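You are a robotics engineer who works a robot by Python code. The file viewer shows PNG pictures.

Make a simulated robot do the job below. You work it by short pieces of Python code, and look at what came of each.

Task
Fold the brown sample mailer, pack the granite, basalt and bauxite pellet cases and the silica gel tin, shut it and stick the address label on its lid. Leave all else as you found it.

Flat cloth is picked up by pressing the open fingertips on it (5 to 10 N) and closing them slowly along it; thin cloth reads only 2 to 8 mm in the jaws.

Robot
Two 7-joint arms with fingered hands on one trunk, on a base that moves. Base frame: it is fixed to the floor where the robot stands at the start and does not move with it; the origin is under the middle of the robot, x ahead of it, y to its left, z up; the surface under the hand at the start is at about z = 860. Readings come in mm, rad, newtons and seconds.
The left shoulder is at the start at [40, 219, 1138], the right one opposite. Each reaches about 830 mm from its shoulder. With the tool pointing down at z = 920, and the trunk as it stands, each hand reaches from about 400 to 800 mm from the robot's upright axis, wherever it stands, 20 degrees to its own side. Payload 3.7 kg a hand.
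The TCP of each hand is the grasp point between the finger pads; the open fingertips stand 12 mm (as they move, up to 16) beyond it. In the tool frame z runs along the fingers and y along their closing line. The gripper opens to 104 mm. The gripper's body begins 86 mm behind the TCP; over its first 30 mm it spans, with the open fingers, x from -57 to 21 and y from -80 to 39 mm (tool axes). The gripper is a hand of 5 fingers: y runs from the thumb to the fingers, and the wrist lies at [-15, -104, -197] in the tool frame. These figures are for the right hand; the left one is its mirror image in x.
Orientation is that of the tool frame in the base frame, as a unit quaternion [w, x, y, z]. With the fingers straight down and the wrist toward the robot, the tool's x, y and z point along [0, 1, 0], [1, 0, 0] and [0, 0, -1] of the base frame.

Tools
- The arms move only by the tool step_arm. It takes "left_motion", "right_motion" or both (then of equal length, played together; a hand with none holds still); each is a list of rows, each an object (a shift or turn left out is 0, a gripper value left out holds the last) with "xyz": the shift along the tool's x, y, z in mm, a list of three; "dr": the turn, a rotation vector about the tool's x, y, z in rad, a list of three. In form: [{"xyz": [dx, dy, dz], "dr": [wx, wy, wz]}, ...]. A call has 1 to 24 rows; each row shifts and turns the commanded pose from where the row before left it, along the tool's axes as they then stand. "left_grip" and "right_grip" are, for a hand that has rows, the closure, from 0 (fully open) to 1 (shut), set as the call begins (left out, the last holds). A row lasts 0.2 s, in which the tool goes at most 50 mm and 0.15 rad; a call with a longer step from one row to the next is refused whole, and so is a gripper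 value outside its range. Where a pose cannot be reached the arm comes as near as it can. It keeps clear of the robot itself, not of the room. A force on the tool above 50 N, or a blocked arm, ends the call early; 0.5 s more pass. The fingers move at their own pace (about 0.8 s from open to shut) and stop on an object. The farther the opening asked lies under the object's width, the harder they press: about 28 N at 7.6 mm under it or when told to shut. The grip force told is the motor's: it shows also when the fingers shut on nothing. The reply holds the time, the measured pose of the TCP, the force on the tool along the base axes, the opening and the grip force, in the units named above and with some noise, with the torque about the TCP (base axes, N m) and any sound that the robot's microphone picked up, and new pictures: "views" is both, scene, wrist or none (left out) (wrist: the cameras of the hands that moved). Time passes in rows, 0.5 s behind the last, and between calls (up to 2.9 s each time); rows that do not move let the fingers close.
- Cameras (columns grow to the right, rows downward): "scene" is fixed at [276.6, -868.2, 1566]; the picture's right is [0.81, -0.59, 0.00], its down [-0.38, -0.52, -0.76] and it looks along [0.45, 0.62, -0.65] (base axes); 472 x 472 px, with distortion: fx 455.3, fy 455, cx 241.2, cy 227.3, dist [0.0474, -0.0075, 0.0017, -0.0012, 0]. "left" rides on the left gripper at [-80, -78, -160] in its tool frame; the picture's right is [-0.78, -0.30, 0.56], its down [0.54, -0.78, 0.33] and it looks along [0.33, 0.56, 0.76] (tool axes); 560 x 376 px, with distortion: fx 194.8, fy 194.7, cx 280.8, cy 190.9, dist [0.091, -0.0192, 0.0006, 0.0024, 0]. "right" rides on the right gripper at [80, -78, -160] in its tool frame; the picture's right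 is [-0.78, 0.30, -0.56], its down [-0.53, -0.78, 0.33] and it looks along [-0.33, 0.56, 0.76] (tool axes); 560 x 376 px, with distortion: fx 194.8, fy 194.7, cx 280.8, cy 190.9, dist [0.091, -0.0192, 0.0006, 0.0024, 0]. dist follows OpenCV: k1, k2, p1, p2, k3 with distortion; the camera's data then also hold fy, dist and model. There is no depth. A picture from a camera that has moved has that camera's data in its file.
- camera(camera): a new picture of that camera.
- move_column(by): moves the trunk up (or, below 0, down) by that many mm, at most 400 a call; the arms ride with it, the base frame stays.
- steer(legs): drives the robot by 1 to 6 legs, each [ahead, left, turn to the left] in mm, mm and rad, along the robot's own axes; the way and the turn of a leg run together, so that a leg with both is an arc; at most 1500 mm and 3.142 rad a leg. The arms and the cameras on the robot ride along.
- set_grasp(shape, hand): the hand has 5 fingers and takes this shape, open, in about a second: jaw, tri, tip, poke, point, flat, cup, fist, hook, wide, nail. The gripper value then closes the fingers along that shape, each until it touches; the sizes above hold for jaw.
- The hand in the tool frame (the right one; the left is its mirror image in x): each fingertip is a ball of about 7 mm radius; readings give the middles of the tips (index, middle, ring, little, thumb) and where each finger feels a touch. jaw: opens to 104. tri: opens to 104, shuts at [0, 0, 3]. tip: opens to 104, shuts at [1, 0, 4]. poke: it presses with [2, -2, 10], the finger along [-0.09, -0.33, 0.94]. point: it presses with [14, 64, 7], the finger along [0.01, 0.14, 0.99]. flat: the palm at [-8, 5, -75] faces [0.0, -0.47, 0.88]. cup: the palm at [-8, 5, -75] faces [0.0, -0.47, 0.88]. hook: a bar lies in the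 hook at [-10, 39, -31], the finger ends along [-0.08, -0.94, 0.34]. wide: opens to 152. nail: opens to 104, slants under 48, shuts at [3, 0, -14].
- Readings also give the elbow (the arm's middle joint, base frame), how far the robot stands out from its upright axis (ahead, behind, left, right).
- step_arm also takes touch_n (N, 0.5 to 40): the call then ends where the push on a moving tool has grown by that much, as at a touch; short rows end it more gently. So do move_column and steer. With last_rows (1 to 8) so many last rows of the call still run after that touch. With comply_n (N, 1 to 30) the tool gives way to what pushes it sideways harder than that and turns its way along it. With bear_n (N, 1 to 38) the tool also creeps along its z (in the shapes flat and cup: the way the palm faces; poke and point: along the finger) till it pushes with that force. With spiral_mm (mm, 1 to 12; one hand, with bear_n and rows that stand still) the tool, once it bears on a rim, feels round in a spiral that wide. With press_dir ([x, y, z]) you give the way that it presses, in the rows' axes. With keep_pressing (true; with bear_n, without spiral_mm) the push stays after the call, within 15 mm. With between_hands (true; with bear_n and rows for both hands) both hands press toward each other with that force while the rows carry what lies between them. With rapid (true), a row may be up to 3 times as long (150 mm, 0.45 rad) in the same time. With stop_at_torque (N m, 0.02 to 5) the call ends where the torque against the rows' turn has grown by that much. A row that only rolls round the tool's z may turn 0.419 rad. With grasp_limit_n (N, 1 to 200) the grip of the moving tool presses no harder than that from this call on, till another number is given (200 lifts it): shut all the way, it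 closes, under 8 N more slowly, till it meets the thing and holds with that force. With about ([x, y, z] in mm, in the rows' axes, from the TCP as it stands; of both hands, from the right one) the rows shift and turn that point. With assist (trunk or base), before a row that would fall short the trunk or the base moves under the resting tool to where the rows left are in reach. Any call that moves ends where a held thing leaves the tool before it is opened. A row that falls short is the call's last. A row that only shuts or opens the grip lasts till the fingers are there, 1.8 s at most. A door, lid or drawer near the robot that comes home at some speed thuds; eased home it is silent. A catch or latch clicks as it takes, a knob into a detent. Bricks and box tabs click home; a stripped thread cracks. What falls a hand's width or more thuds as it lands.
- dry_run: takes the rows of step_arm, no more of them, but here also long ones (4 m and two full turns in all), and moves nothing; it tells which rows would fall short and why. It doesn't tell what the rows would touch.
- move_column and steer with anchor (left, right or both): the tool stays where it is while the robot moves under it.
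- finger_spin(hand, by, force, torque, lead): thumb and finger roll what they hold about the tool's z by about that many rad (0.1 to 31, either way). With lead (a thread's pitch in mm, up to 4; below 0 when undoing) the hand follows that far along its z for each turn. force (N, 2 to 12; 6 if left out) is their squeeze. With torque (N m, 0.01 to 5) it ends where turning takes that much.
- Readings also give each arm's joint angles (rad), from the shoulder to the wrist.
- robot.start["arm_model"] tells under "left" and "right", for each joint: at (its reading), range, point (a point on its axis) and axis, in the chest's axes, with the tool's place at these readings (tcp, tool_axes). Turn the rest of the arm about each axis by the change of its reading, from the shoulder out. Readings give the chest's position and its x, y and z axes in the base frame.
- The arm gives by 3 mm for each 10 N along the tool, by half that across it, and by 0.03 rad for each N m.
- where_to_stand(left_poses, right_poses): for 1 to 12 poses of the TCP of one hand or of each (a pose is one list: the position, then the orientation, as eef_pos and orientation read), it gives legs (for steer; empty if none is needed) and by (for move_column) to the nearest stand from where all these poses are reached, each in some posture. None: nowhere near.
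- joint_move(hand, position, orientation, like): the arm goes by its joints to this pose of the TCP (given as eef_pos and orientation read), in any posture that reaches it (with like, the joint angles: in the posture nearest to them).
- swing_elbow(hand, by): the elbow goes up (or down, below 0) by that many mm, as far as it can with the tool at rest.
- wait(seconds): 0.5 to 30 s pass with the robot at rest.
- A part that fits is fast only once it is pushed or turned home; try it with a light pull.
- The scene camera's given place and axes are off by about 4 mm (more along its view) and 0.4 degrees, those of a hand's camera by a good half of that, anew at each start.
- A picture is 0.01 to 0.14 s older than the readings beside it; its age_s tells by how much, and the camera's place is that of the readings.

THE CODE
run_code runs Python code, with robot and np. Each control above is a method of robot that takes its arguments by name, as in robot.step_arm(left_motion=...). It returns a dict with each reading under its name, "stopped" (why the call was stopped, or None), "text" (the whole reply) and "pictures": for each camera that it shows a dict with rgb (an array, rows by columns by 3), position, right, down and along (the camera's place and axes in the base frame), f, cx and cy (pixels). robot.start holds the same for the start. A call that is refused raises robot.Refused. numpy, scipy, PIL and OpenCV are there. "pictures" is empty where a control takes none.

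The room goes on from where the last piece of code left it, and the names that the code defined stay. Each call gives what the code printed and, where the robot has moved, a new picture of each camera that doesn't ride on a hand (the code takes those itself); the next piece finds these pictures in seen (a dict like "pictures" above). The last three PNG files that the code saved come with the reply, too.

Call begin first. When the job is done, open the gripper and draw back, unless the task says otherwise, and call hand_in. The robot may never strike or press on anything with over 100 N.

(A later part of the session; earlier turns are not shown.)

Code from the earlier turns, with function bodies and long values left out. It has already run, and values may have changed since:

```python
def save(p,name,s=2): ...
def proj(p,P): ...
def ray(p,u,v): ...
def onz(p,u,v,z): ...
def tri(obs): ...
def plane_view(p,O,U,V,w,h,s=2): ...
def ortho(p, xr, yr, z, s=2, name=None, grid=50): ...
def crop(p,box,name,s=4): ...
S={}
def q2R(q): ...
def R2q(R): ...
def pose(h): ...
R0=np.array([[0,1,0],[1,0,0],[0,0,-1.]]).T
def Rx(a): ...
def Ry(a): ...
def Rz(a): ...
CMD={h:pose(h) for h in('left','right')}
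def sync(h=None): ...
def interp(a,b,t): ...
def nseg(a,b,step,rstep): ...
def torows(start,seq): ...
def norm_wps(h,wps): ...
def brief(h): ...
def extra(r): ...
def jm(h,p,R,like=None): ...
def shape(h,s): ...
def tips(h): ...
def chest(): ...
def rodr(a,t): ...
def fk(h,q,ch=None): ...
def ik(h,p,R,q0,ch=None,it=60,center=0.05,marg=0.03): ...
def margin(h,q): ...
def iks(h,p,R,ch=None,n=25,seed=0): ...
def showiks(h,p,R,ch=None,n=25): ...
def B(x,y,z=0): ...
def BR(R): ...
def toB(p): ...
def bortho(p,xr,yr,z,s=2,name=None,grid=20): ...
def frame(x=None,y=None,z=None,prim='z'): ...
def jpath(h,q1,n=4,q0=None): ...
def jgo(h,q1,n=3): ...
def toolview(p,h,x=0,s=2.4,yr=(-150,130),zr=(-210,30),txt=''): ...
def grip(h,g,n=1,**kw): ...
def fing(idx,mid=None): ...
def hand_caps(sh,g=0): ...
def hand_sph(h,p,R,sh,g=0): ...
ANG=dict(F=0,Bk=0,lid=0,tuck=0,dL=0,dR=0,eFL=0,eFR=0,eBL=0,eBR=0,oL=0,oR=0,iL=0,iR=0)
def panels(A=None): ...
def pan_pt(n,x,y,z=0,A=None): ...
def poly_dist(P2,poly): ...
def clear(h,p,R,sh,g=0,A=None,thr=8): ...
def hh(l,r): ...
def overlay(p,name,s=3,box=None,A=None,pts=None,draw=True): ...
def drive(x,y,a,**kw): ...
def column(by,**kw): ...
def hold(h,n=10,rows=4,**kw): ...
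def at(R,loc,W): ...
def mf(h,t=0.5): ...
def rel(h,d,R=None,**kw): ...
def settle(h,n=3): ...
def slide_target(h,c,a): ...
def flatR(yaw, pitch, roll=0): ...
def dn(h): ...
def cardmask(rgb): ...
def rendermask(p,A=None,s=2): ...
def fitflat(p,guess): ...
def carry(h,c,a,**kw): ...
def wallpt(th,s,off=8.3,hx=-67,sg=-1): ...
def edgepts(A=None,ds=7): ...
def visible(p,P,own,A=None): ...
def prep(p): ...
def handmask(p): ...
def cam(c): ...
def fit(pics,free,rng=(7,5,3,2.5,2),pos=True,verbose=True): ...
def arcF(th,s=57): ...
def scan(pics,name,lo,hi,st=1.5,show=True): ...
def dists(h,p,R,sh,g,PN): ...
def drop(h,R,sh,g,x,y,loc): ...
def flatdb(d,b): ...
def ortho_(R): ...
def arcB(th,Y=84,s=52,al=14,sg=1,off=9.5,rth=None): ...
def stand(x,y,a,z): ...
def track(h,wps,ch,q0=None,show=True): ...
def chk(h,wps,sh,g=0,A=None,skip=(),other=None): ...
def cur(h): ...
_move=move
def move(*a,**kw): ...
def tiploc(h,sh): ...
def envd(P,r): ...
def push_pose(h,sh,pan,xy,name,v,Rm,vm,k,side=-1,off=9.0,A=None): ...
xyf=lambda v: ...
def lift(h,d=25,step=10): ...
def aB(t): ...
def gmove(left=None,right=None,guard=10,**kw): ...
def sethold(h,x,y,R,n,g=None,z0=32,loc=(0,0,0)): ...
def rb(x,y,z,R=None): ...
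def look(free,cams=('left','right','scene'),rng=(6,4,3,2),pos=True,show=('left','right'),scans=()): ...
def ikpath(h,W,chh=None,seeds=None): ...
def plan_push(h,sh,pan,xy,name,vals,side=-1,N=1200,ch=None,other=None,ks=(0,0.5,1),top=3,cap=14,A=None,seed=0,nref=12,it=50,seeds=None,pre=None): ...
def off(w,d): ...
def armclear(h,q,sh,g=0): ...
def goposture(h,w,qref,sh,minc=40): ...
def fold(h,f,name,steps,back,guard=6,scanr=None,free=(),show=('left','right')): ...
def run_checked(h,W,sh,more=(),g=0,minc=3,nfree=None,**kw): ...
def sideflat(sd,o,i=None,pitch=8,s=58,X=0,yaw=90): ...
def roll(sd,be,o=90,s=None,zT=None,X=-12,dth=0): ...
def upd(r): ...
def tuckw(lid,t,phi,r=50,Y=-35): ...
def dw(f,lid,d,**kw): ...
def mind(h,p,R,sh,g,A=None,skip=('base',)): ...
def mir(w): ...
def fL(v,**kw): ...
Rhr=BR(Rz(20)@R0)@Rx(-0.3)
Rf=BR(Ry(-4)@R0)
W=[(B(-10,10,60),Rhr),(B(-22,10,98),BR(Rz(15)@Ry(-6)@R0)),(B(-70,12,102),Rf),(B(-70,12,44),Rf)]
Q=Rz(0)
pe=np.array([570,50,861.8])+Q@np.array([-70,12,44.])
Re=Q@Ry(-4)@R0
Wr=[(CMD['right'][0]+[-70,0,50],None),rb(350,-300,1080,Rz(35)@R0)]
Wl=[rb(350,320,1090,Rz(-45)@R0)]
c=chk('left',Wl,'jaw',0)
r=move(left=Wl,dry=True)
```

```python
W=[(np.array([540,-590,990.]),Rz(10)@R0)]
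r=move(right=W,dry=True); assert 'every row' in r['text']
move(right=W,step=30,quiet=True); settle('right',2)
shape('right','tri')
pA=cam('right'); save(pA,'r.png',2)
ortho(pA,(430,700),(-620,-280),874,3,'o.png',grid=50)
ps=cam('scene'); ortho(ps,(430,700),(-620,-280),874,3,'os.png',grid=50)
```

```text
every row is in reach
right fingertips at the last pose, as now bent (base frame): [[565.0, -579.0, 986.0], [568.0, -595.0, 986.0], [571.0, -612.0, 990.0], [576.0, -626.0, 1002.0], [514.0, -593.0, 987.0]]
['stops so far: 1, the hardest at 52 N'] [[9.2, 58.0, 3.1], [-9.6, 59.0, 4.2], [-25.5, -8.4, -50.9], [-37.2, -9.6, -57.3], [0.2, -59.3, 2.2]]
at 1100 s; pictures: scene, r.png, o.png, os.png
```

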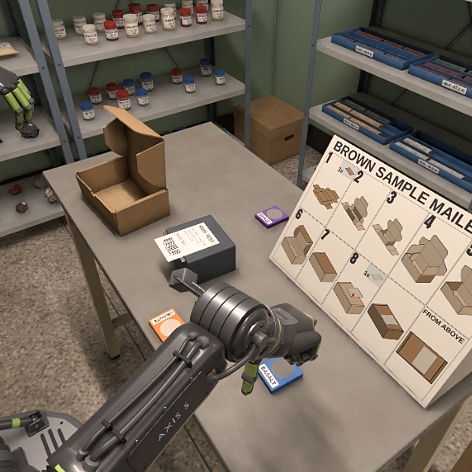

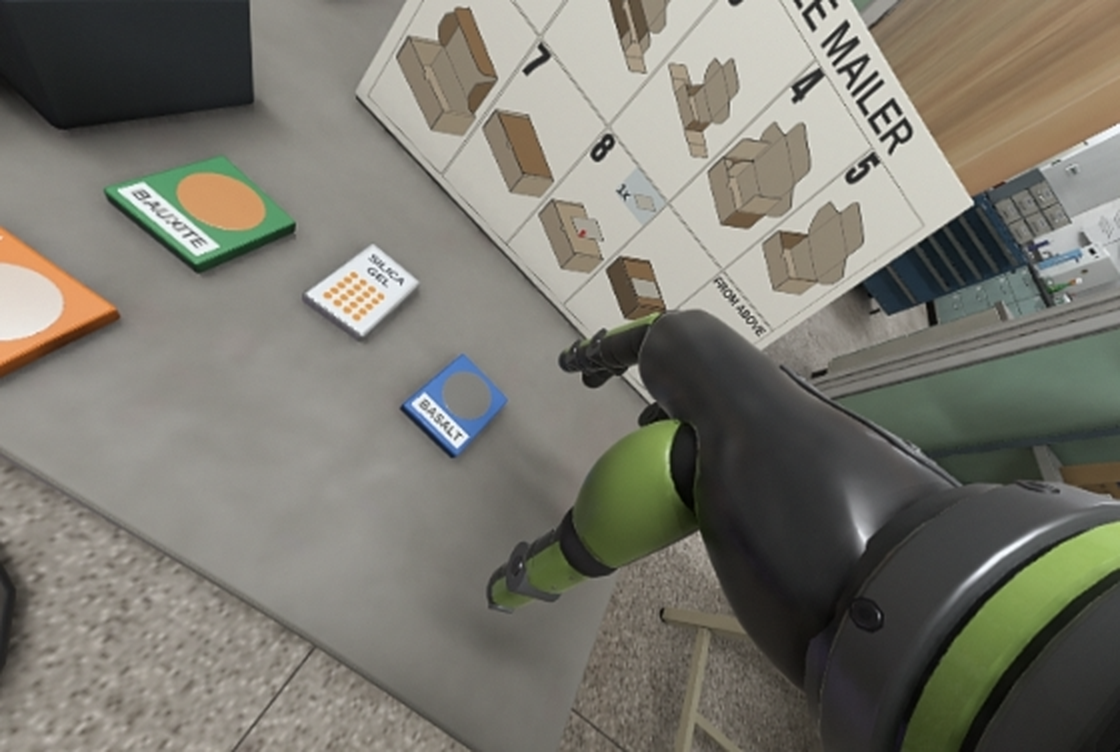

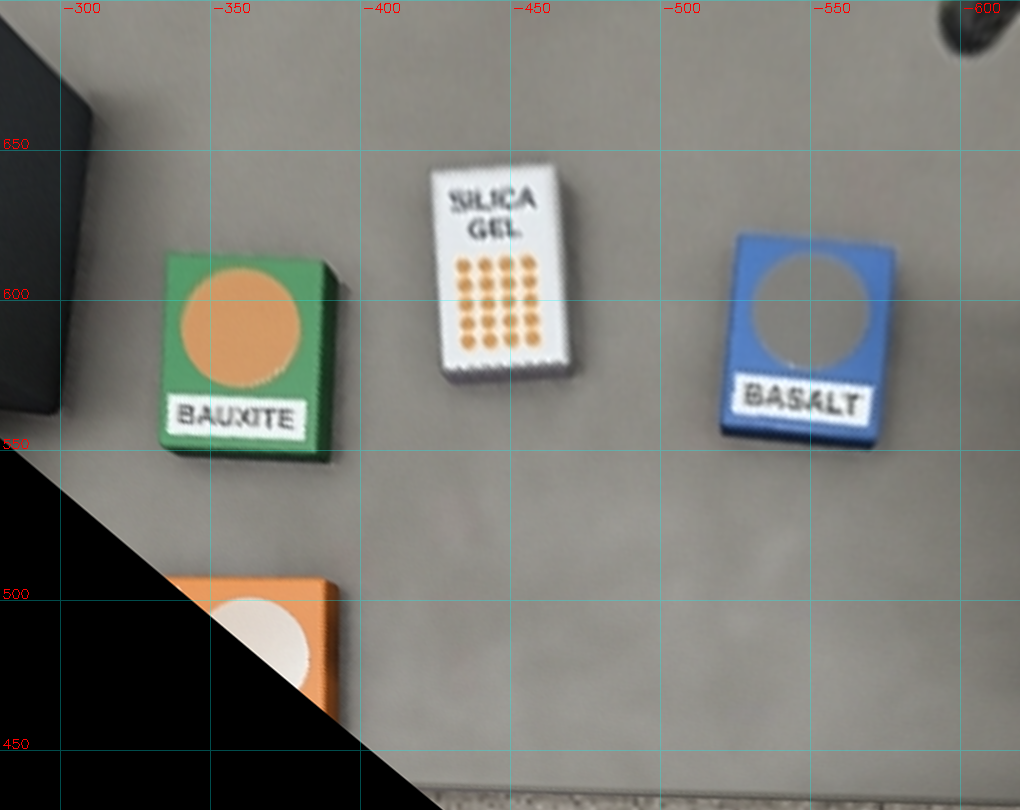

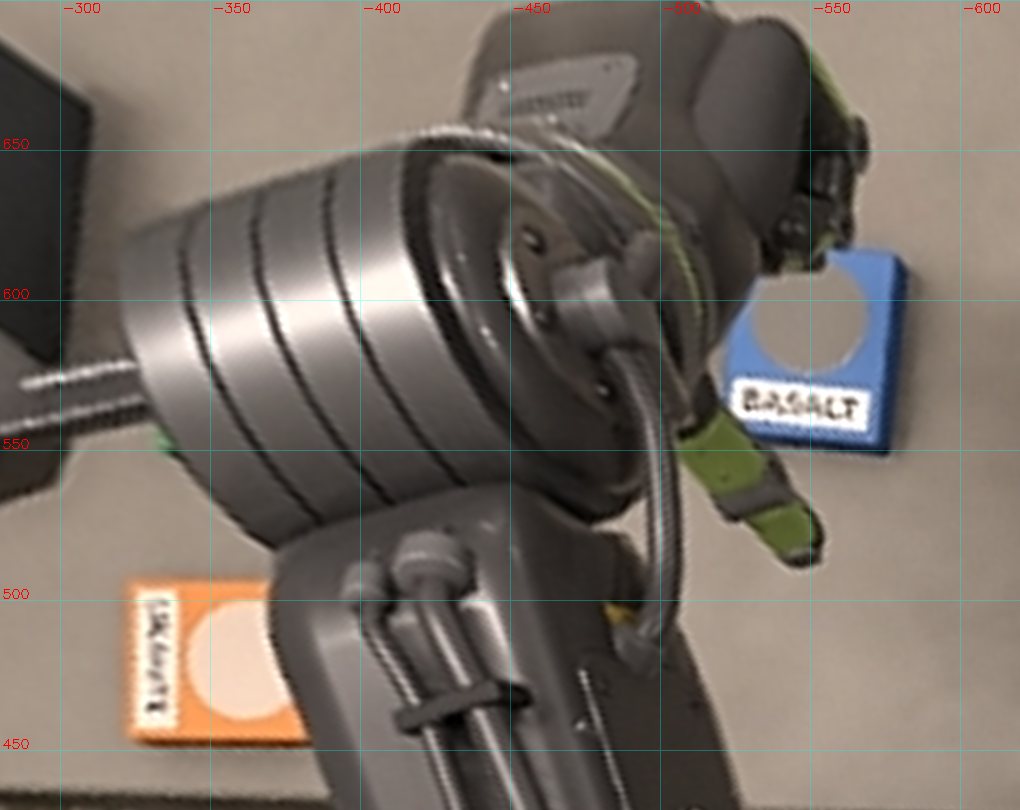

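```python
IT={'granite':(480.5,-355,0,52),'basalt':(587.3,-549,-5,64),'bauxite':(582.6,-360.5,-2.3,64),'silica':(611,-446.6,3.5,66)}
pics=look(['F','Bk','lid','tuck','dL','dR'],cams=('left','scene'),show=('left',))
def inpath(Y,X=-2,yaw=0):
    R=BR(Rz(yaw)@R0)
    return [(B(-130,Y-120,140),R),(B(-100,Y,120),R),(B(-40,Y,102),R),(B(X-4,Y,97),R),(B(X,Y,70),R),(B(X,Y,16),R)]
c0=CMD['right']
for Y,g,yaw in ((41,0.42,0),(-21,0.3,0),(-21,0.3,-8),(-17,0.3,0)):
    W=inpath(Y,-2,yaw);CMD['right']=W[0];print(Y,g,yaw);chk('right',W[1:],'jaw',g,skip=('base','table'),other=cur('left'))
CMD['right']=c0
r=move(right=[(np.array([480,-355,1000.]),R0),(np.array([480,-355,873.]),R0),(np.array([480,-355,1000.]),R0)]+inpath(41),dry=True)
```

```text
fit {'x': '578.6±0.2', 'y': '49.7±0.3', 'a': '3.1±0.1', 'F': '84.3±0.3', 'Bk': '86.0±0.4', 'lid': '-0.1±0.7', 'tuck': '66.2±0.6', 'dL': '103.1±1.8', 'dR': '105.3±0.7'} n [377, 613] mad 0.52
41 0.42 0
right [(-9, 'hand', 'th0', 'cam'), (-26, 'hand', 'ring0', 'cam'), (-25, 'hand', 'lit1', 'cam'), (-3, 'hand', 'lit1', 'cam'), (10, 'hand', 'ring1', 'cam')]
-21 0.3 0
right [(14, 'hand', 'idx0', 'cam'), (3.0, 'dR', 'lit0'), (-1.8, 'dR', 'lit0'), (-4.5, 'dR', 'palm'), (-5.1, 'dR', 'palm')]
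-21 0.3 -8
right [(-1, 'hand', 'idx0', 'cam'), (-4, 'hand', 'idx0', 'cam'), (-5.5, 'dR', 'lit0'), (-4.9, 'dR', 'lit0'), (-4.6, 'dR', 'lit0')]
-17 0.3 0
right [(11, 'hand', 'idx0', 'cam'), (4, 'hand', 'idx0', 'cam'), (2.0, 'dR', 'lit0'), (-0.8, 'dR', 'palm'), (-1.2, 'dR', 'palm')]
right hand would fall short: row 6, 7, 8, 9 (row 6: joint 2 at its end (1 is at the shoulder); short by 20.0 mm and 0.0 rad; no clear posture reaches the last pose from here; it does with the base 71.0 mm ahead and 71.0 to the left; it does with the tool turned by [0.262, 0.017, 0.0] rad about the base axes; with assist the robot looks for a place from which the rows are in reach)
right fingertips at the last pose, as now bent (base frame): [[635.0, 104.0, 876.0], [637.0, 86.0, 875.0], [570.0, 67.0, 930.0], [570.0, 55.0, 936.0], [518.0, 89.0, 877.0]]
at 1100 s; pictures: scene, l.png
```

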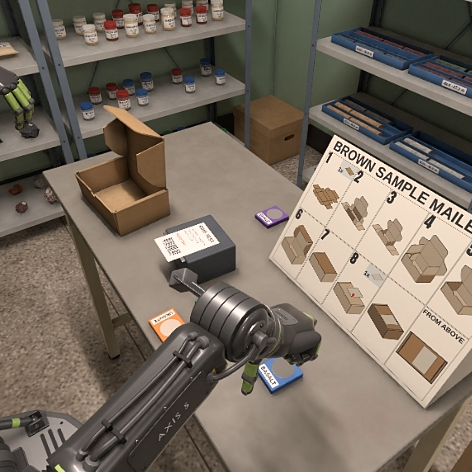

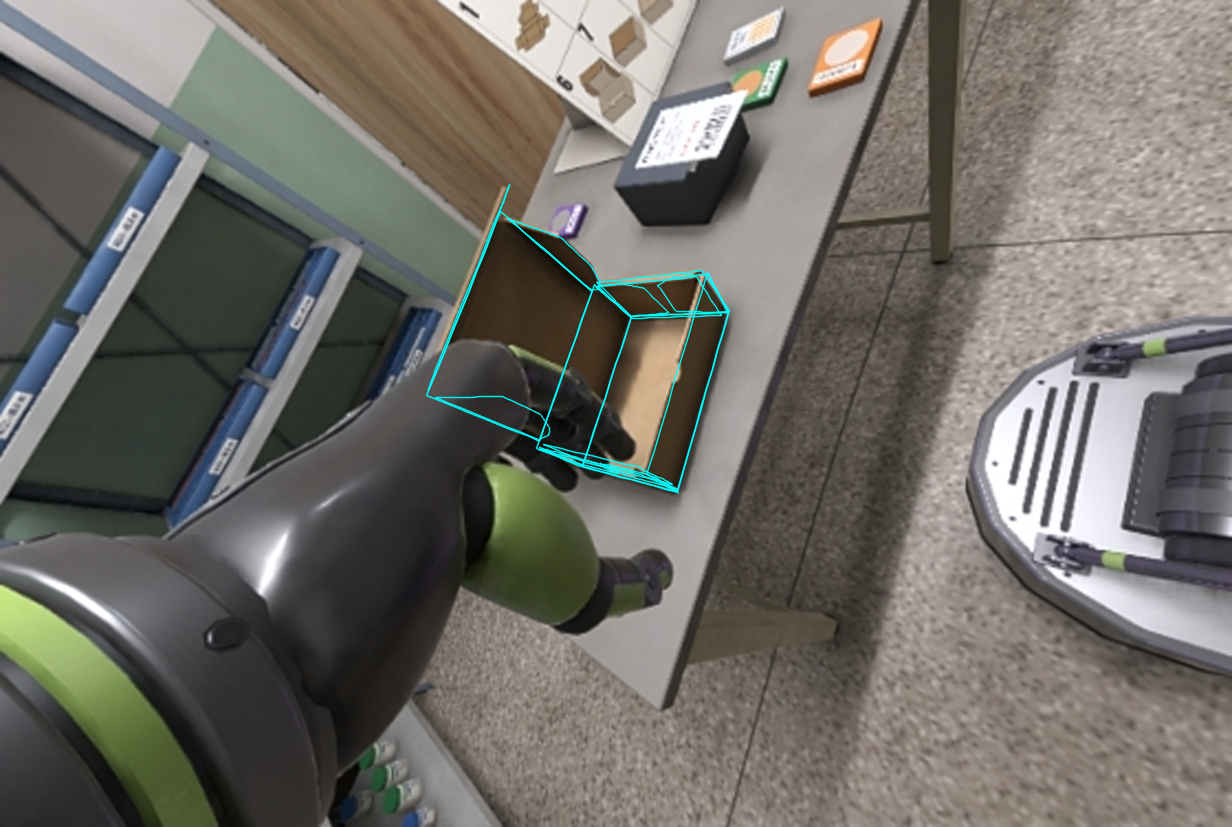

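```python
move(left=[rb(300,470,1090,Rz(-20)@R0)],step=30,quiet=True)
move(right=[(np.array([480,-500,1010.]),R0)],step=30,quiet=True)
drive(95,-5,0); sync()
c0=CMD['right']
for Y,g in ((-10,0.42),(-10,0.3),(40,0.3)):
    W=inpath(Y,-3);CMD['right']=W[0];print(Y,g);chk('right',W[1:],'jaw',g,skip=('base','table'),other=cur('left'))
CMD['right']=c0
r=move(right=[(np.array([587,-549,1000.]),Rz(-5)@R0),(np.array([587,-549,873.]),Rz(-5)@R0),(np.array([480,-355,1000.]),R0)]+inpath(40),dry=True)
print(brief('right'))
```

```text
['stops so far: 1, the hardest at 52 N'] None [101.2, -6.8, -0.0] [97.5, -6.3, 1155.4]
-10 0.42
right [(34.5, 'F', 'mid2'), (14.1, 'dR', 'lit0'), (9.1, 'dR', 'lit0'), (6.2, 'dR', 'palm'), (5.8, 'dR', 'palm')]
-10 0.3
right [(36.5, 'F', 'mid2'), (12.8, 'dR', 'lit0'), (9.0, 'dR', 'lit0'), (6.2, 'dR', 'palm'), (5.8, 'dR', 'palm')]
40 0.3
right [(36.5, 'F', 'mid2'), (17.7, 'F', 'th2'), (14.5, 'F', 'th2'), (13.8, 'dL', 'palm'), (11.9, 'Bk', 'mid0')]
every row is in reach
right fingertips at the last pose, as now bent (base frame): [[632.0, 103.0, 876.0], [634.0, 86.0, 875.0], [569.0, 65.0, 934.0], [567.0, 54.0, 940.0], [515.0, 87.0, 877.0]]
R p=[ 526.2 -357.3 1010.4] err=[0. 0. 0.] rerr=0.0 F=[0.2, -0.1, 0.7] gap=98.3 gf=0.1
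at 1106 s; pictures: scene
```

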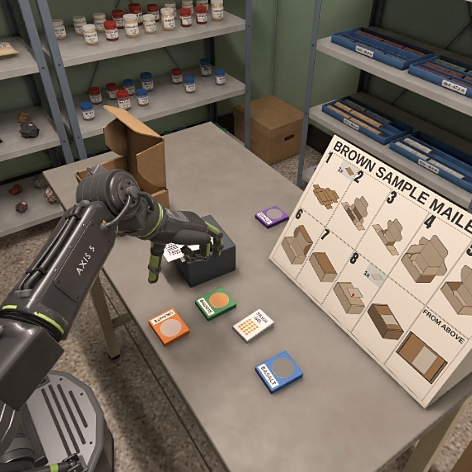

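```python
def pick(name,dy=0,zg=873.5):
    x,y,a,w=IT[name];R=Rz(a)@R0;p=np.array([x,y,zg])+Rz(a)@[0,dy,0];g=(104-(w+20))/104
    W=[(np.r_[p[:2],1000.],R),(p+[0,0,45],R),(p,R)]
    c=chk('right',W,'jaw',round(g,1),skip=('table',));r=move(right=W,dry=True);assert c>8 and 'every row' in r['text']
    move(right=W[:2],step=30,rg=g,quiet=True,grasp_limit_n=200);settle('right',2)
    pc=cam('right');ortho(pc,(x-60,x+60),(y-60,y+60),874,5,'o.png',grid=20)
    gmove(right=W[2:],guard=3)
    r=grip('right',1,5,grasp_limit_n=10);print(brief('right'),r.get('right_touch'))
    assert abs(S['right_finger_gap']-w)<7
    gmove(right=[(p+[0,0,25],R)],guard=5);print(mf('right'),S['right_finger_gap'])
    assert abs(S['right_finger_gap']-w)<7
pick('granite',13)
save(cam('right'),'r.png',2)
```

```text
right [(55.0, 'disp', 'idx2'), (25.5, 'disp', 'idx1'), (25.5, 'disp', 'idx1')]
every row is in reach
right fingertips at the last pose, as now bent (base frame): [[539.0, -332.0, 871.0], [540.0, -349.0, 870.0], [474.0, -366.0, 929.0], [472.0, -377.0, 935.0], [422.0, -341.0, 872.0]]
R p=[ 480.3 -342.8  874.5] err=[-0.2 -0.8  1. ] rerr=0.2 F=[1.0, 0.2, -0.2] gap=48.7 gf=10.1 [[7.7, 26.3, 3.3], [-7.8, 25.7, 4.0], None, None, [0.0, -27.7, 3.2]]
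(array([-0.5 ,  0.2 , -0.13]), [[7.9, 25.9, 4.6], [-8.0, 26.2, 3.7], None, None, [0.4, -28.9, 3.5]]) 48.7
at 1115 s; pictures: scene, o.png, r.png
```

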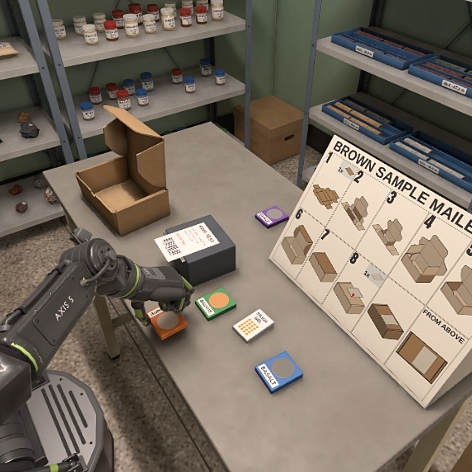

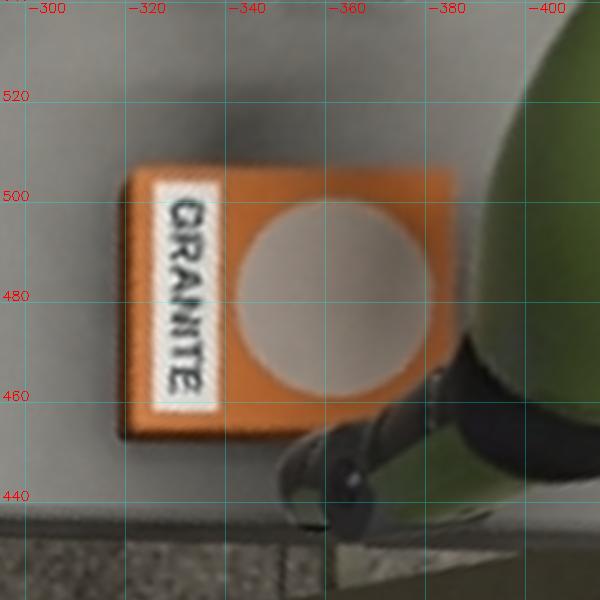

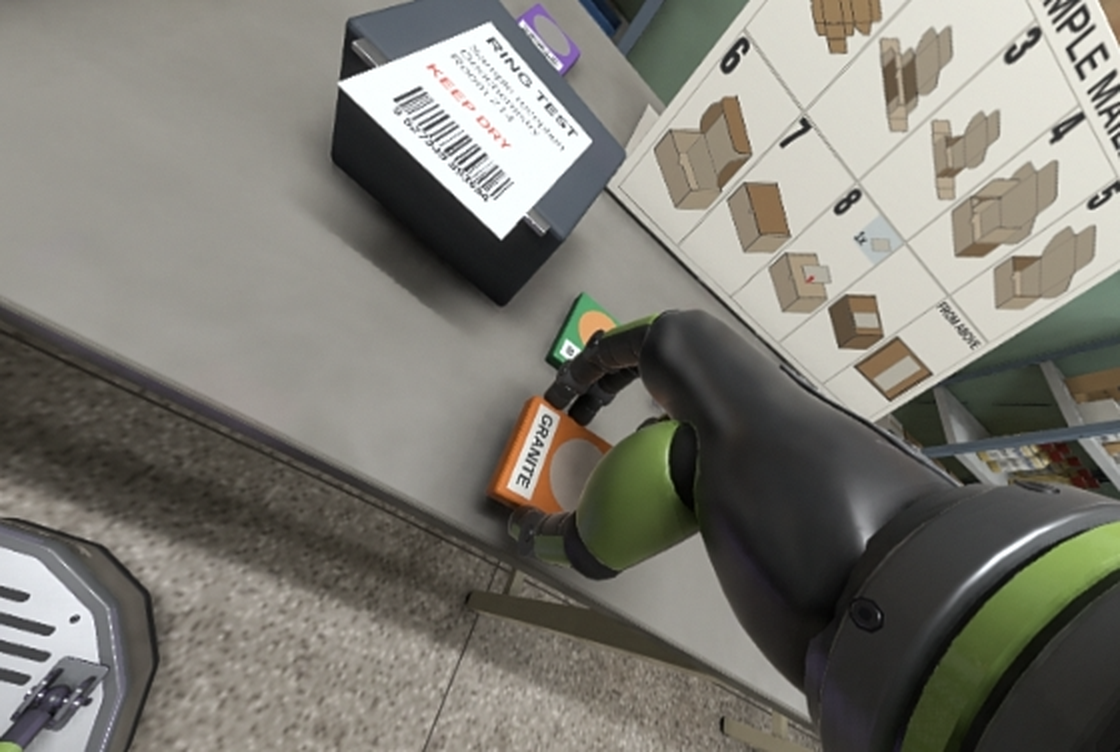

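```python
def place(Y,w,X=-3,zexp=15):
    g=(104-(w+8))/104;W=inpath(Y,X);p=CMD['right'][0]
    W=[(np.r_[p[:2],1005.],None),(np.array([450,max(p[1],-300),1010.]),W[0][1])]+W[:4]+[(B(X,Y,zexp+14),W[0][1])]
    c=chk('right',W,'jaw',round(g,1),skip=('base','table'),other=cur('left'));r=move(right=W,dry=True);assert c>3 and 'every row' in r['text']
    move(right=W[:4],step=25,quiet=True);settle('right',2)
    look([],cams=('right','scene'),show=())
    W=inpath(Y,X)[2:4]+[(B(X,Y,zexp+14),BR(R0))]
    gmove(right=W,guard=3,step=10)
    r=_move(right=[(B(X,Y,zexp-5),None)],step=1.5,touch_n=1.5,quiet=True)
    print(toB(pose('right')[0]).round(1),mf('right'),S['right_finger_gap'])
    return g
g=place(-10,52)
save(cam('right'),'r.png',2)
```

```text
right [(27.7, 'disp', 'idx1'), (59.4, 'disp', 'idx2'), (60.6, 'F', 'idx2'), (34.7, 'F', 'mid2'), (13.9, 'dR', 'lit0'), (9.1, 'dR', 'lit0'), (6.2, 'dR', 'palm')]
right hand would fall short: row 3 (row 3: joint 4 at its end (1 is at the shoulder); short by 190.0 mm and 0.0 rad; another posture of the arm reaches the last pose; with assist the robot looks for a place from which the rows are in reach)
right fingertips at the last pose, as now bent (base frame): [[606.0, 49.0, 887.0], [607.0, 33.0, 887.0], [573.0, 14.0, 957.0], [572.0, 2.0, 962.0], [543.0, 38.0, 888.0]]
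Traceback (most recent call last):
  File "code141", line 12, in <module>
    g=place(-10,52)
  File "code141", line 4, in place
    c=chk('right',W,'jaw',round(g,1),skip=('base','table'),other=cur('left'));r=move(right=W,dry=True);assert c>3 and 'every row' in r['text']
                                                                                                              ^^^^^^^^^^^^^^^^^^^^^^^^^^^^^^^^
AssertionError
at 1115 s; pictures: scene
```

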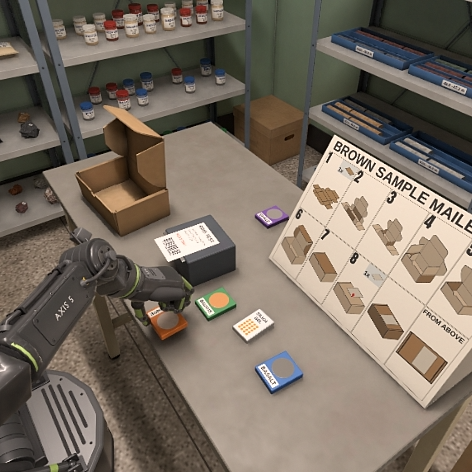

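```python
def inpath(Y,X=-2,yaw=0):
    R=BR(Rz(yaw)@R0)
    return [(B(-70,Y-100,135),R),(B(-66,Y,122),R),(B(-40,Y,102),R),(B(X-4,Y,97),R),(B(X,Y,70),R),(B(X,Y,16),R)]
def place(Y,w,X=-3,zexp=15):
    g=(104-(w+8))/104;W=inpath(Y,X);p=CMD['right'][0]
    W=[(np.r_[p[:2],1005.],None),(np.array([530,max(p[1],-300),1010.]),W[0][1])]+W[:4]+[(B(X,Y,zexp+14),W[0][1])]
    c=chk('right',W,'jaw',round(g,1),skip=('base','table'),other=cur('left'));r=move(right=W,dry=True);assert c>3 and 'every row' in r['text']
    move(right=W[:4],step=25,quiet=True);settle('right',2)
    look([],cams=('right','scene'),show=())
    W=inpath(Y,X)[2:4]+[(B(X,Y,zexp+14),BR(R0))]
    gmove(right=W,guard=3,step=10)
    r=_move(right=[(B(X,Y,zexp-5),None)],step=1.5,touch_n=1.5,quiet=True)
    print(toB(pose('right')[0]).round(1),mf('right'),S['right_finger_gap'])
    return g
g=place(-10,52)
save(cam('right'),'r.png',2)
```

```text
right [(27.7, 'disp', 'idx1'), (53.4, 'disp', 'idx2'), (46.3, 'dR', 'idx2'), (25.2, 'dR', 'mid0'), (13.9, 'dR', 'lit0'), (9.1, 'dR', 'lit0'), (6.2, 'dR', 'palm')]
every row is in reach
right fingertips at the last pose, as now bent (base frame): [[606.0, 49.0, 887.0], [607.0, 33.0, 887.0], [573.0, 15.0, 957.0], [572.0, 2.0, 962.0], [543.0, 38.0, 888.0]]
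fit {'x': '576.5±0.2', 'y': '48.0±0.2', 'a': '3.6±0.1'} n [312, 403] mad 0.59
  STOP: stopped in row 11 (right hand): the force on the tool changed by as much as was asked; the commanded pose now lies on the row's line, as far along as the tool got
[ -0.9 -10.3  16.2] (array([0.63, 0.02, 0.22]), [[8.8, 26.6, 4.0], [-8.6, 25.5, 4.3], None, None, [-0.2, -27.8, 2.8]]) 47.3
at 1130 s; pictures: scene, r.png
```

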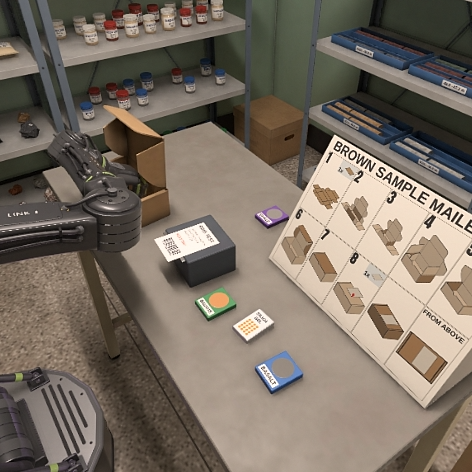

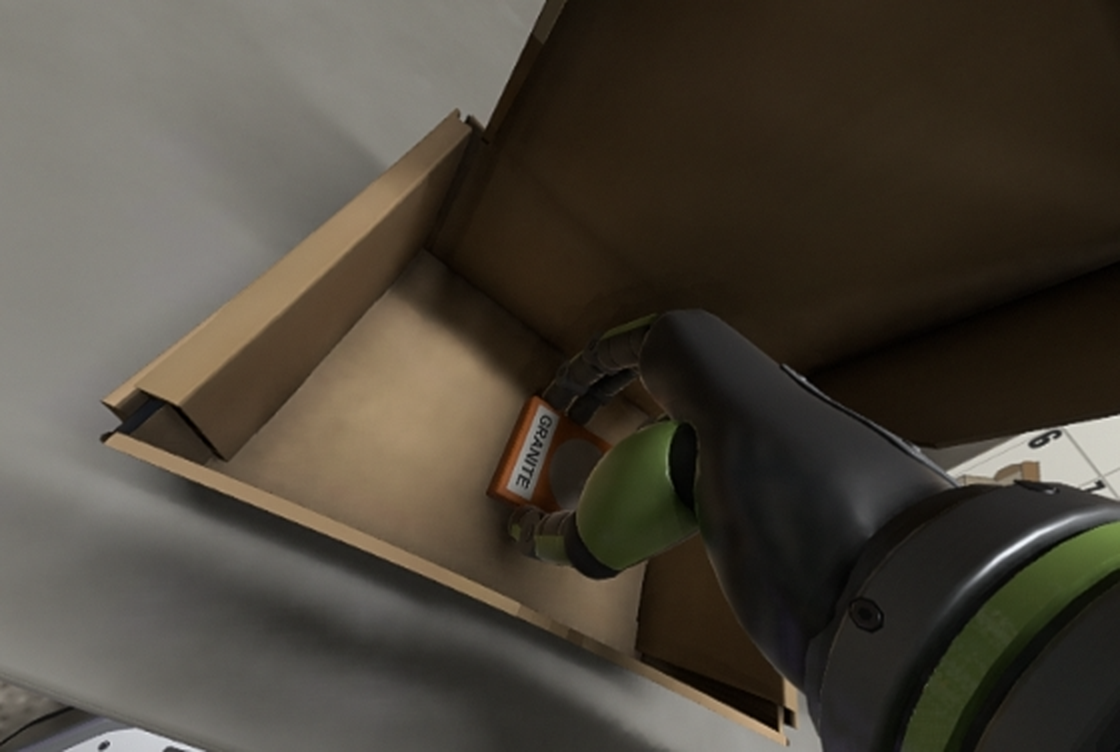

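```python
def release(Y,g,X=-3):
    grip('right',g,4,grasp_limit_n=200)
    W=inpath(Y,X)
    gmove(right=[(B(X,Y,50),W[0][1]),W[3],W[2]],guard=3,step=10)
    move(right=[W[1]],step=20,quiet=True);settle('right',2)
    pc=cam('right');bortho(pc,(-80,80),(-110,110),14,4,'b.png')
    move(right=[W[0],(np.array([540,-300,1010.]),R0)],step=30,quiet=True)
release(-10,g)
pick('basalt',0)
```

```text
right [(55.1, 'disp', 'idx2'), (187.2, 'disp', 'cam'), (159.4, 'disp', 'cam')]
every row is in reach
right fingertips at the last pose, as now bent (base frame): [[624.0, -545.0, 869.0], [623.0, -563.0, 869.0], [578.0, -575.0, 928.0], [576.0, -586.0, 935.0], [549.0, -548.0, 870.0]]
R p=[ 588.1 -548.3  872.3] err=[ 0.8  0.7 -1.2] rerr=0.3 F=[0.5, 0.2, -0.8] gap=61.0 gf=9.4 [[9.2, 32.3, 3.8], [-9.1, 31.7, 3.7], None, None, [0.5, -33.9, 2.6]]
(array([-0.08,  0.35, -0.56]), [[9.0, 32.3, 3.6], [-7.7, 32.3, 4.5], None, None, [-0.4, -34.3, 3.0]]) 61.0
at 1153 s; pictures: scene, b.png, o.png
```

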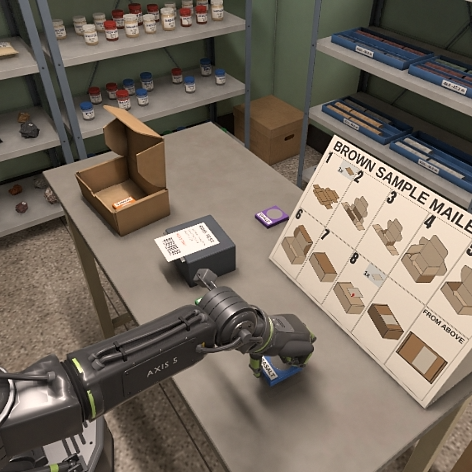

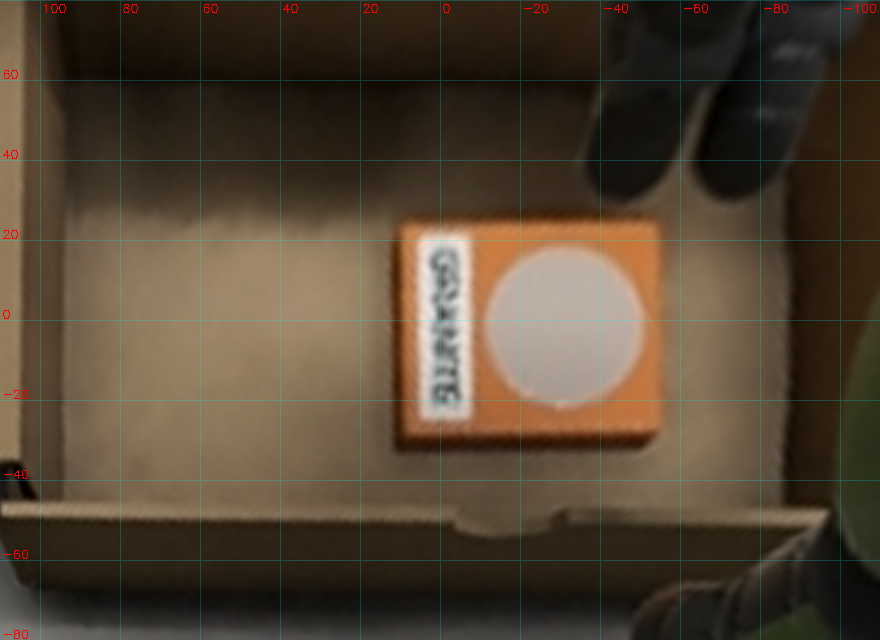

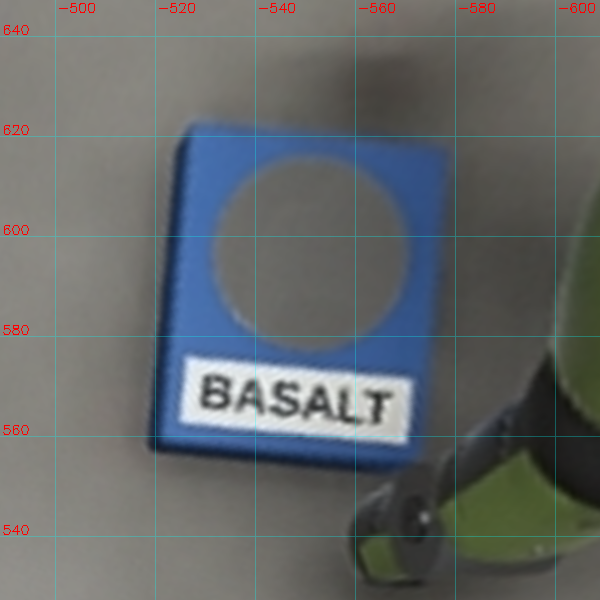

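```python
g=place(41,64,zexp=14)
z=toB(pose('right')[0])[2]; assert z<18
release(41,g)
pick('bauxite',9)
```

```text
right [(181.7, 'disp', 'cam'), (54.1, 'disp', 'mid2'), (24.8, 'dR', 'mid0'), (25.3, 'dR', 'ring0'), (17.7, 'F', 'th2'), (13.5, 'dL', 'palm'), (12.8, 'Bk', 'mid0')]
every row is in reach
right fingertips at the last pose, as now bent (base frame): [[607.0, 101.0, 883.0], [608.0, 83.0, 883.0], [567.0, 65.0, 952.0], [567.0, 53.0, 958.0], [532.0, 87.0, 884.0]]
fit {'x': '577.0±0.2', 'y': '49.6±0.2', 'a': '3.8±0.1'} n [270, 443] mad 0.52
  STOP: stopped in row 13 (right hand): the force on the tool changed by as much as was asked; the commanded pose now lies on the row's line, as far along as the tool got
[-2.9 39.6 13.9] (array([-0.24, -0.09,  0.65]), [[9.3, 32.4, 4.4], [-9.0, 32.6, 3.9], None, None, [0.0, -34.2, 2.6]]) 60.1
right [(52.7, 'disp', 'idx2'), (32.0, 'disp', 'idx1'), (28.5, 'disp', 'palm')]
every row is in reach
right fingertips at the last pose, as now bent (base frame): [[627.0, -347.0, 870.0], [626.0, -365.0, 870.0], [576.0, -379.0, 930.0], [574.0, -389.0, 936.0], [538.0, -352.0, 871.0]]
R p=[ 582.9 -353.1  874. ] err=[-0.1 -1.6  0.5] rerr=0.5 F=[0.0, 0.2, 0.5] gap=60.4 gf=10.3 [[8.4, 30.9, 4.7], [-8.8, 30.8, 4.1], None, None, [0.4, -34.6, 3.2]]
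(array([ 0.25, -0.28, -0.52]), [[8.3, 31.2, 3.7], [-8.9, 31.2, 4.5], None, None, [0.0, -35.6, 2.6]]) 60.4
at 1195 s; pictures: scene, b.png, o.png
```

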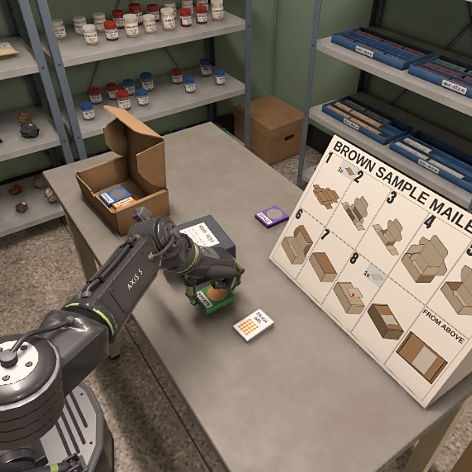

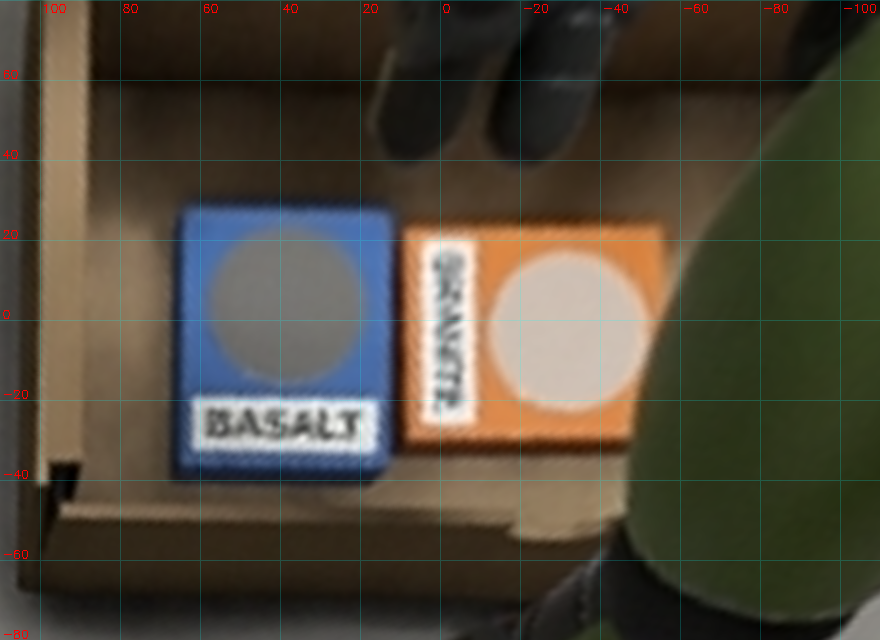

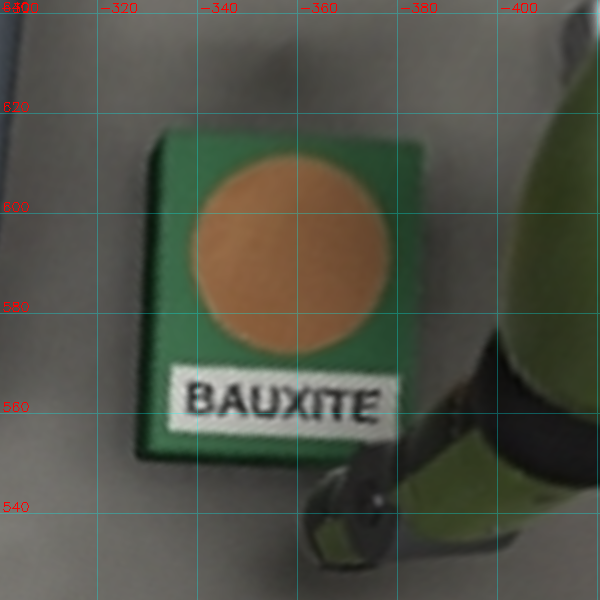

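```python
g=place(-11,64,X=-4,zexp=27)
z=toB(pose('right')[0])[2]; assert 22<z<33
release(-11,g,-4)
pick('silica',0)
```

```text
right [(30.9, 'disp', 'idx0'), (54.0, 'disp', 'idx2'), (42.6, 'dR', 'idx2'), (22.4, 'dR', 'mid0'), (11.8, 'dR', 'lit0'), (8.1, 'dR', 'lit0'), (5.4, 'dR', 'palm')]
every row is in reach
right fingertips at the last pose, as now bent (base frame): [[610.0, 47.0, 899.0], [612.0, 30.0, 899.0], [572.0, 12.0, 967.0], [572.0, 0.0, 973.0], [536.0, 35.0, 899.0]]
fit {'x': '576.8±0.2', 'y': '48.8±0.2', 'a': '3.4±0.1'} n [309, 391] mad 0.62
  STOP: stopped in row 11 (right hand): the force on the tool changed by as much as was asked; the commanded pose now lies on the row's line, as far along as the tool got
[ -4.2 -10.6  27.2] (array([ 0.12, -0.03,  0.74]), [[9.9, 31.3, 3.7], [-8.5, 31.1, 4.3], None, None, [-0.2, -34.7, 3.5]]) 60.3
right [(54.9, 'disp', 'idx2'), (122.8, 'disp', 'idx0'), (94.2, 'disp', 'cam')]
every row is in reach
right fingertips at the last pose, as now bent (base frame): [[653.0, -436.0, 870.0], [654.0, -453.0, 870.0], [605.0, -473.0, 930.0], [604.0, -484.0, 936.0], [567.0, -450.0, 871.0]]
R p=[ 611.2 -447.7  875. ] err=[ 0.2 -1.1  1.5] rerr=0.2 F=[0.8, 0.0, 0.1] gap=64.0 gf=9.5 [[8.4, 34.2, 4.4], [-7.8, 34.2, 4.3], None, None, [-0.5, -36.0, 3.0]]
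(array([-0.25, -0.27, -0.34]), [[9.6, 34.1, 3.3], [-7.3, 34.4, 3.7], None, None, [0.5, -35.8, 3.0]]) 64.0
at 1231 s; pictures: scene, b.png, o.png
```

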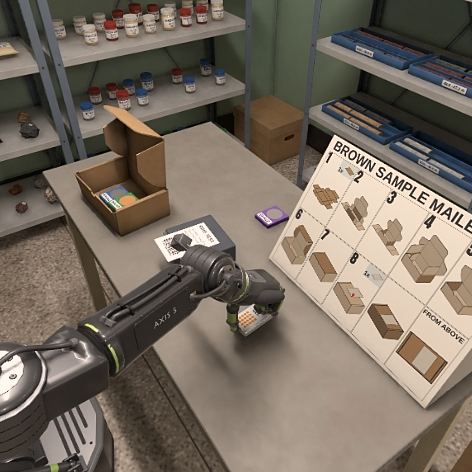

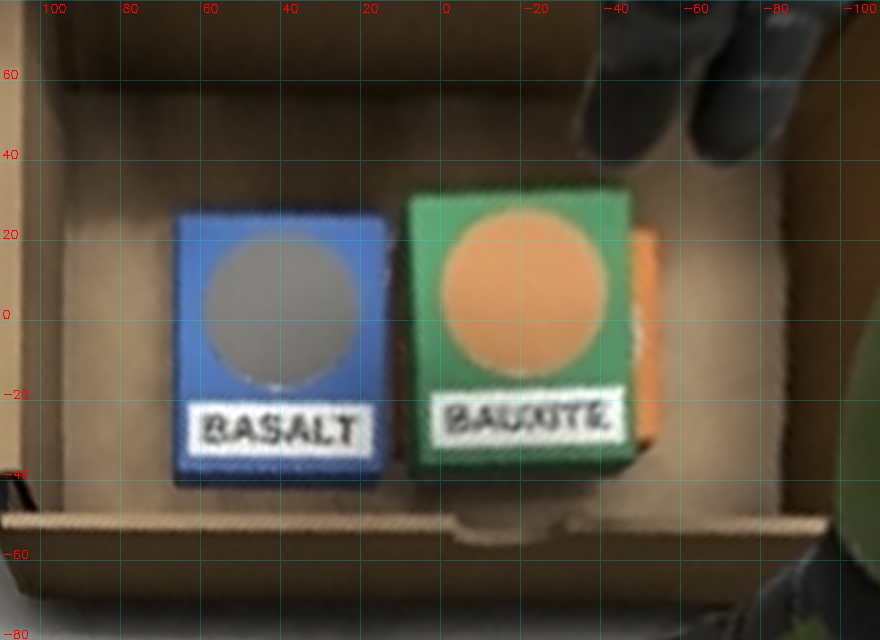

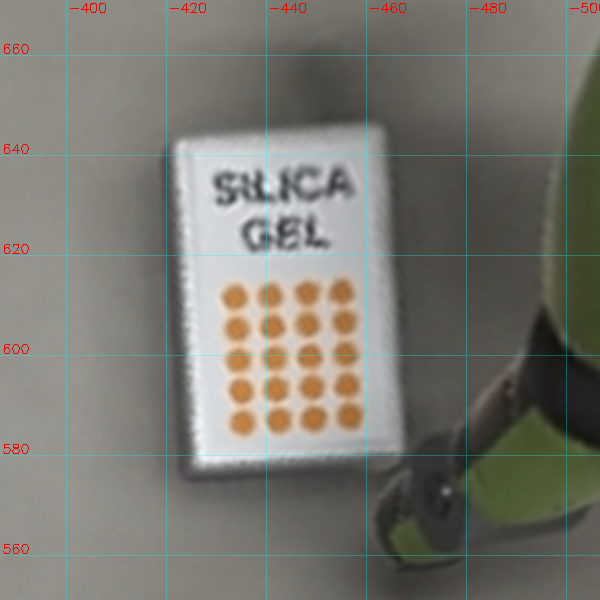

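```python
g=place(40,67,X=-4,zexp=28)
z=toB(pose('right')[0])[2]; assert 22<z<34
grip('right',g,4,grasp_limit_n=200)
W=inpath(40,-4)
gmove(right=[(B(-4,40,55),W[0][1]),W[3],W[2]],guard=3,step=10)
move(right=[W[1],(B(-70,-30,135),W[0][1])],step=20,quiet=True);settle('right',2)
pics=look(['F','Bk','lid','tuck','dL','dR'],show=('scene',))
bortho(pics[1],(-80,80),(-110,110),24,4,'b.png'); save(pics[1],'r.png',2)
```

```text
right [(122.5, 'disp', 'idx0'), (54.1, 'disp', 'mid2'), (24.7, 'dR', 'mid0'), (25.3, 'dR', 'ring0'), (17.7, 'F', 'th2'), (14.4, 'F', 'th2'), (13.8, 'dL', 'palm')]
every row is in reach
right fingertips at the last pose, as now bent (base frame): [[609.0, 101.0, 902.0], [611.0, 84.0, 902.0], [568.0, 64.0, 971.0], [567.0, 52.0, 976.0], [529.0, 87.0, 903.0]]
fit {'x': '576.7±0.2', 'y': '48.8±0.2', 'a': '3.8±0.1'} n [266, 440] mad 0.60
  STOP: stopped in row 13 (right hand): the force on the tool changed by as much as was asked; the commanded pose now lies on the row's line, as far along as the tool got
[-1.9 40.2 26.3] (array([-0.19, -0.32,  0.27]), [[8.3, 33.7, 3.5], [-7.7, 34.1, 4.4], None, None, [0.2, -36.8, 3.4]]) 64.7
fit {'x': '577.2±0.2', 'y': '48.8±0.1', 'a': '2.5±0.1', 'F': '84.2±0.2', 'Bk': '83.1±0.4', 'lid': '5.3±0.5', 'tuck': '63.8±0.4', 'dL': '100.5±0.3', 'dR': '106.5±2.0'} n [198, 370, 351] mad 0.50
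at 1257 s; pictures: scene, s.png, b.png, r.png
```

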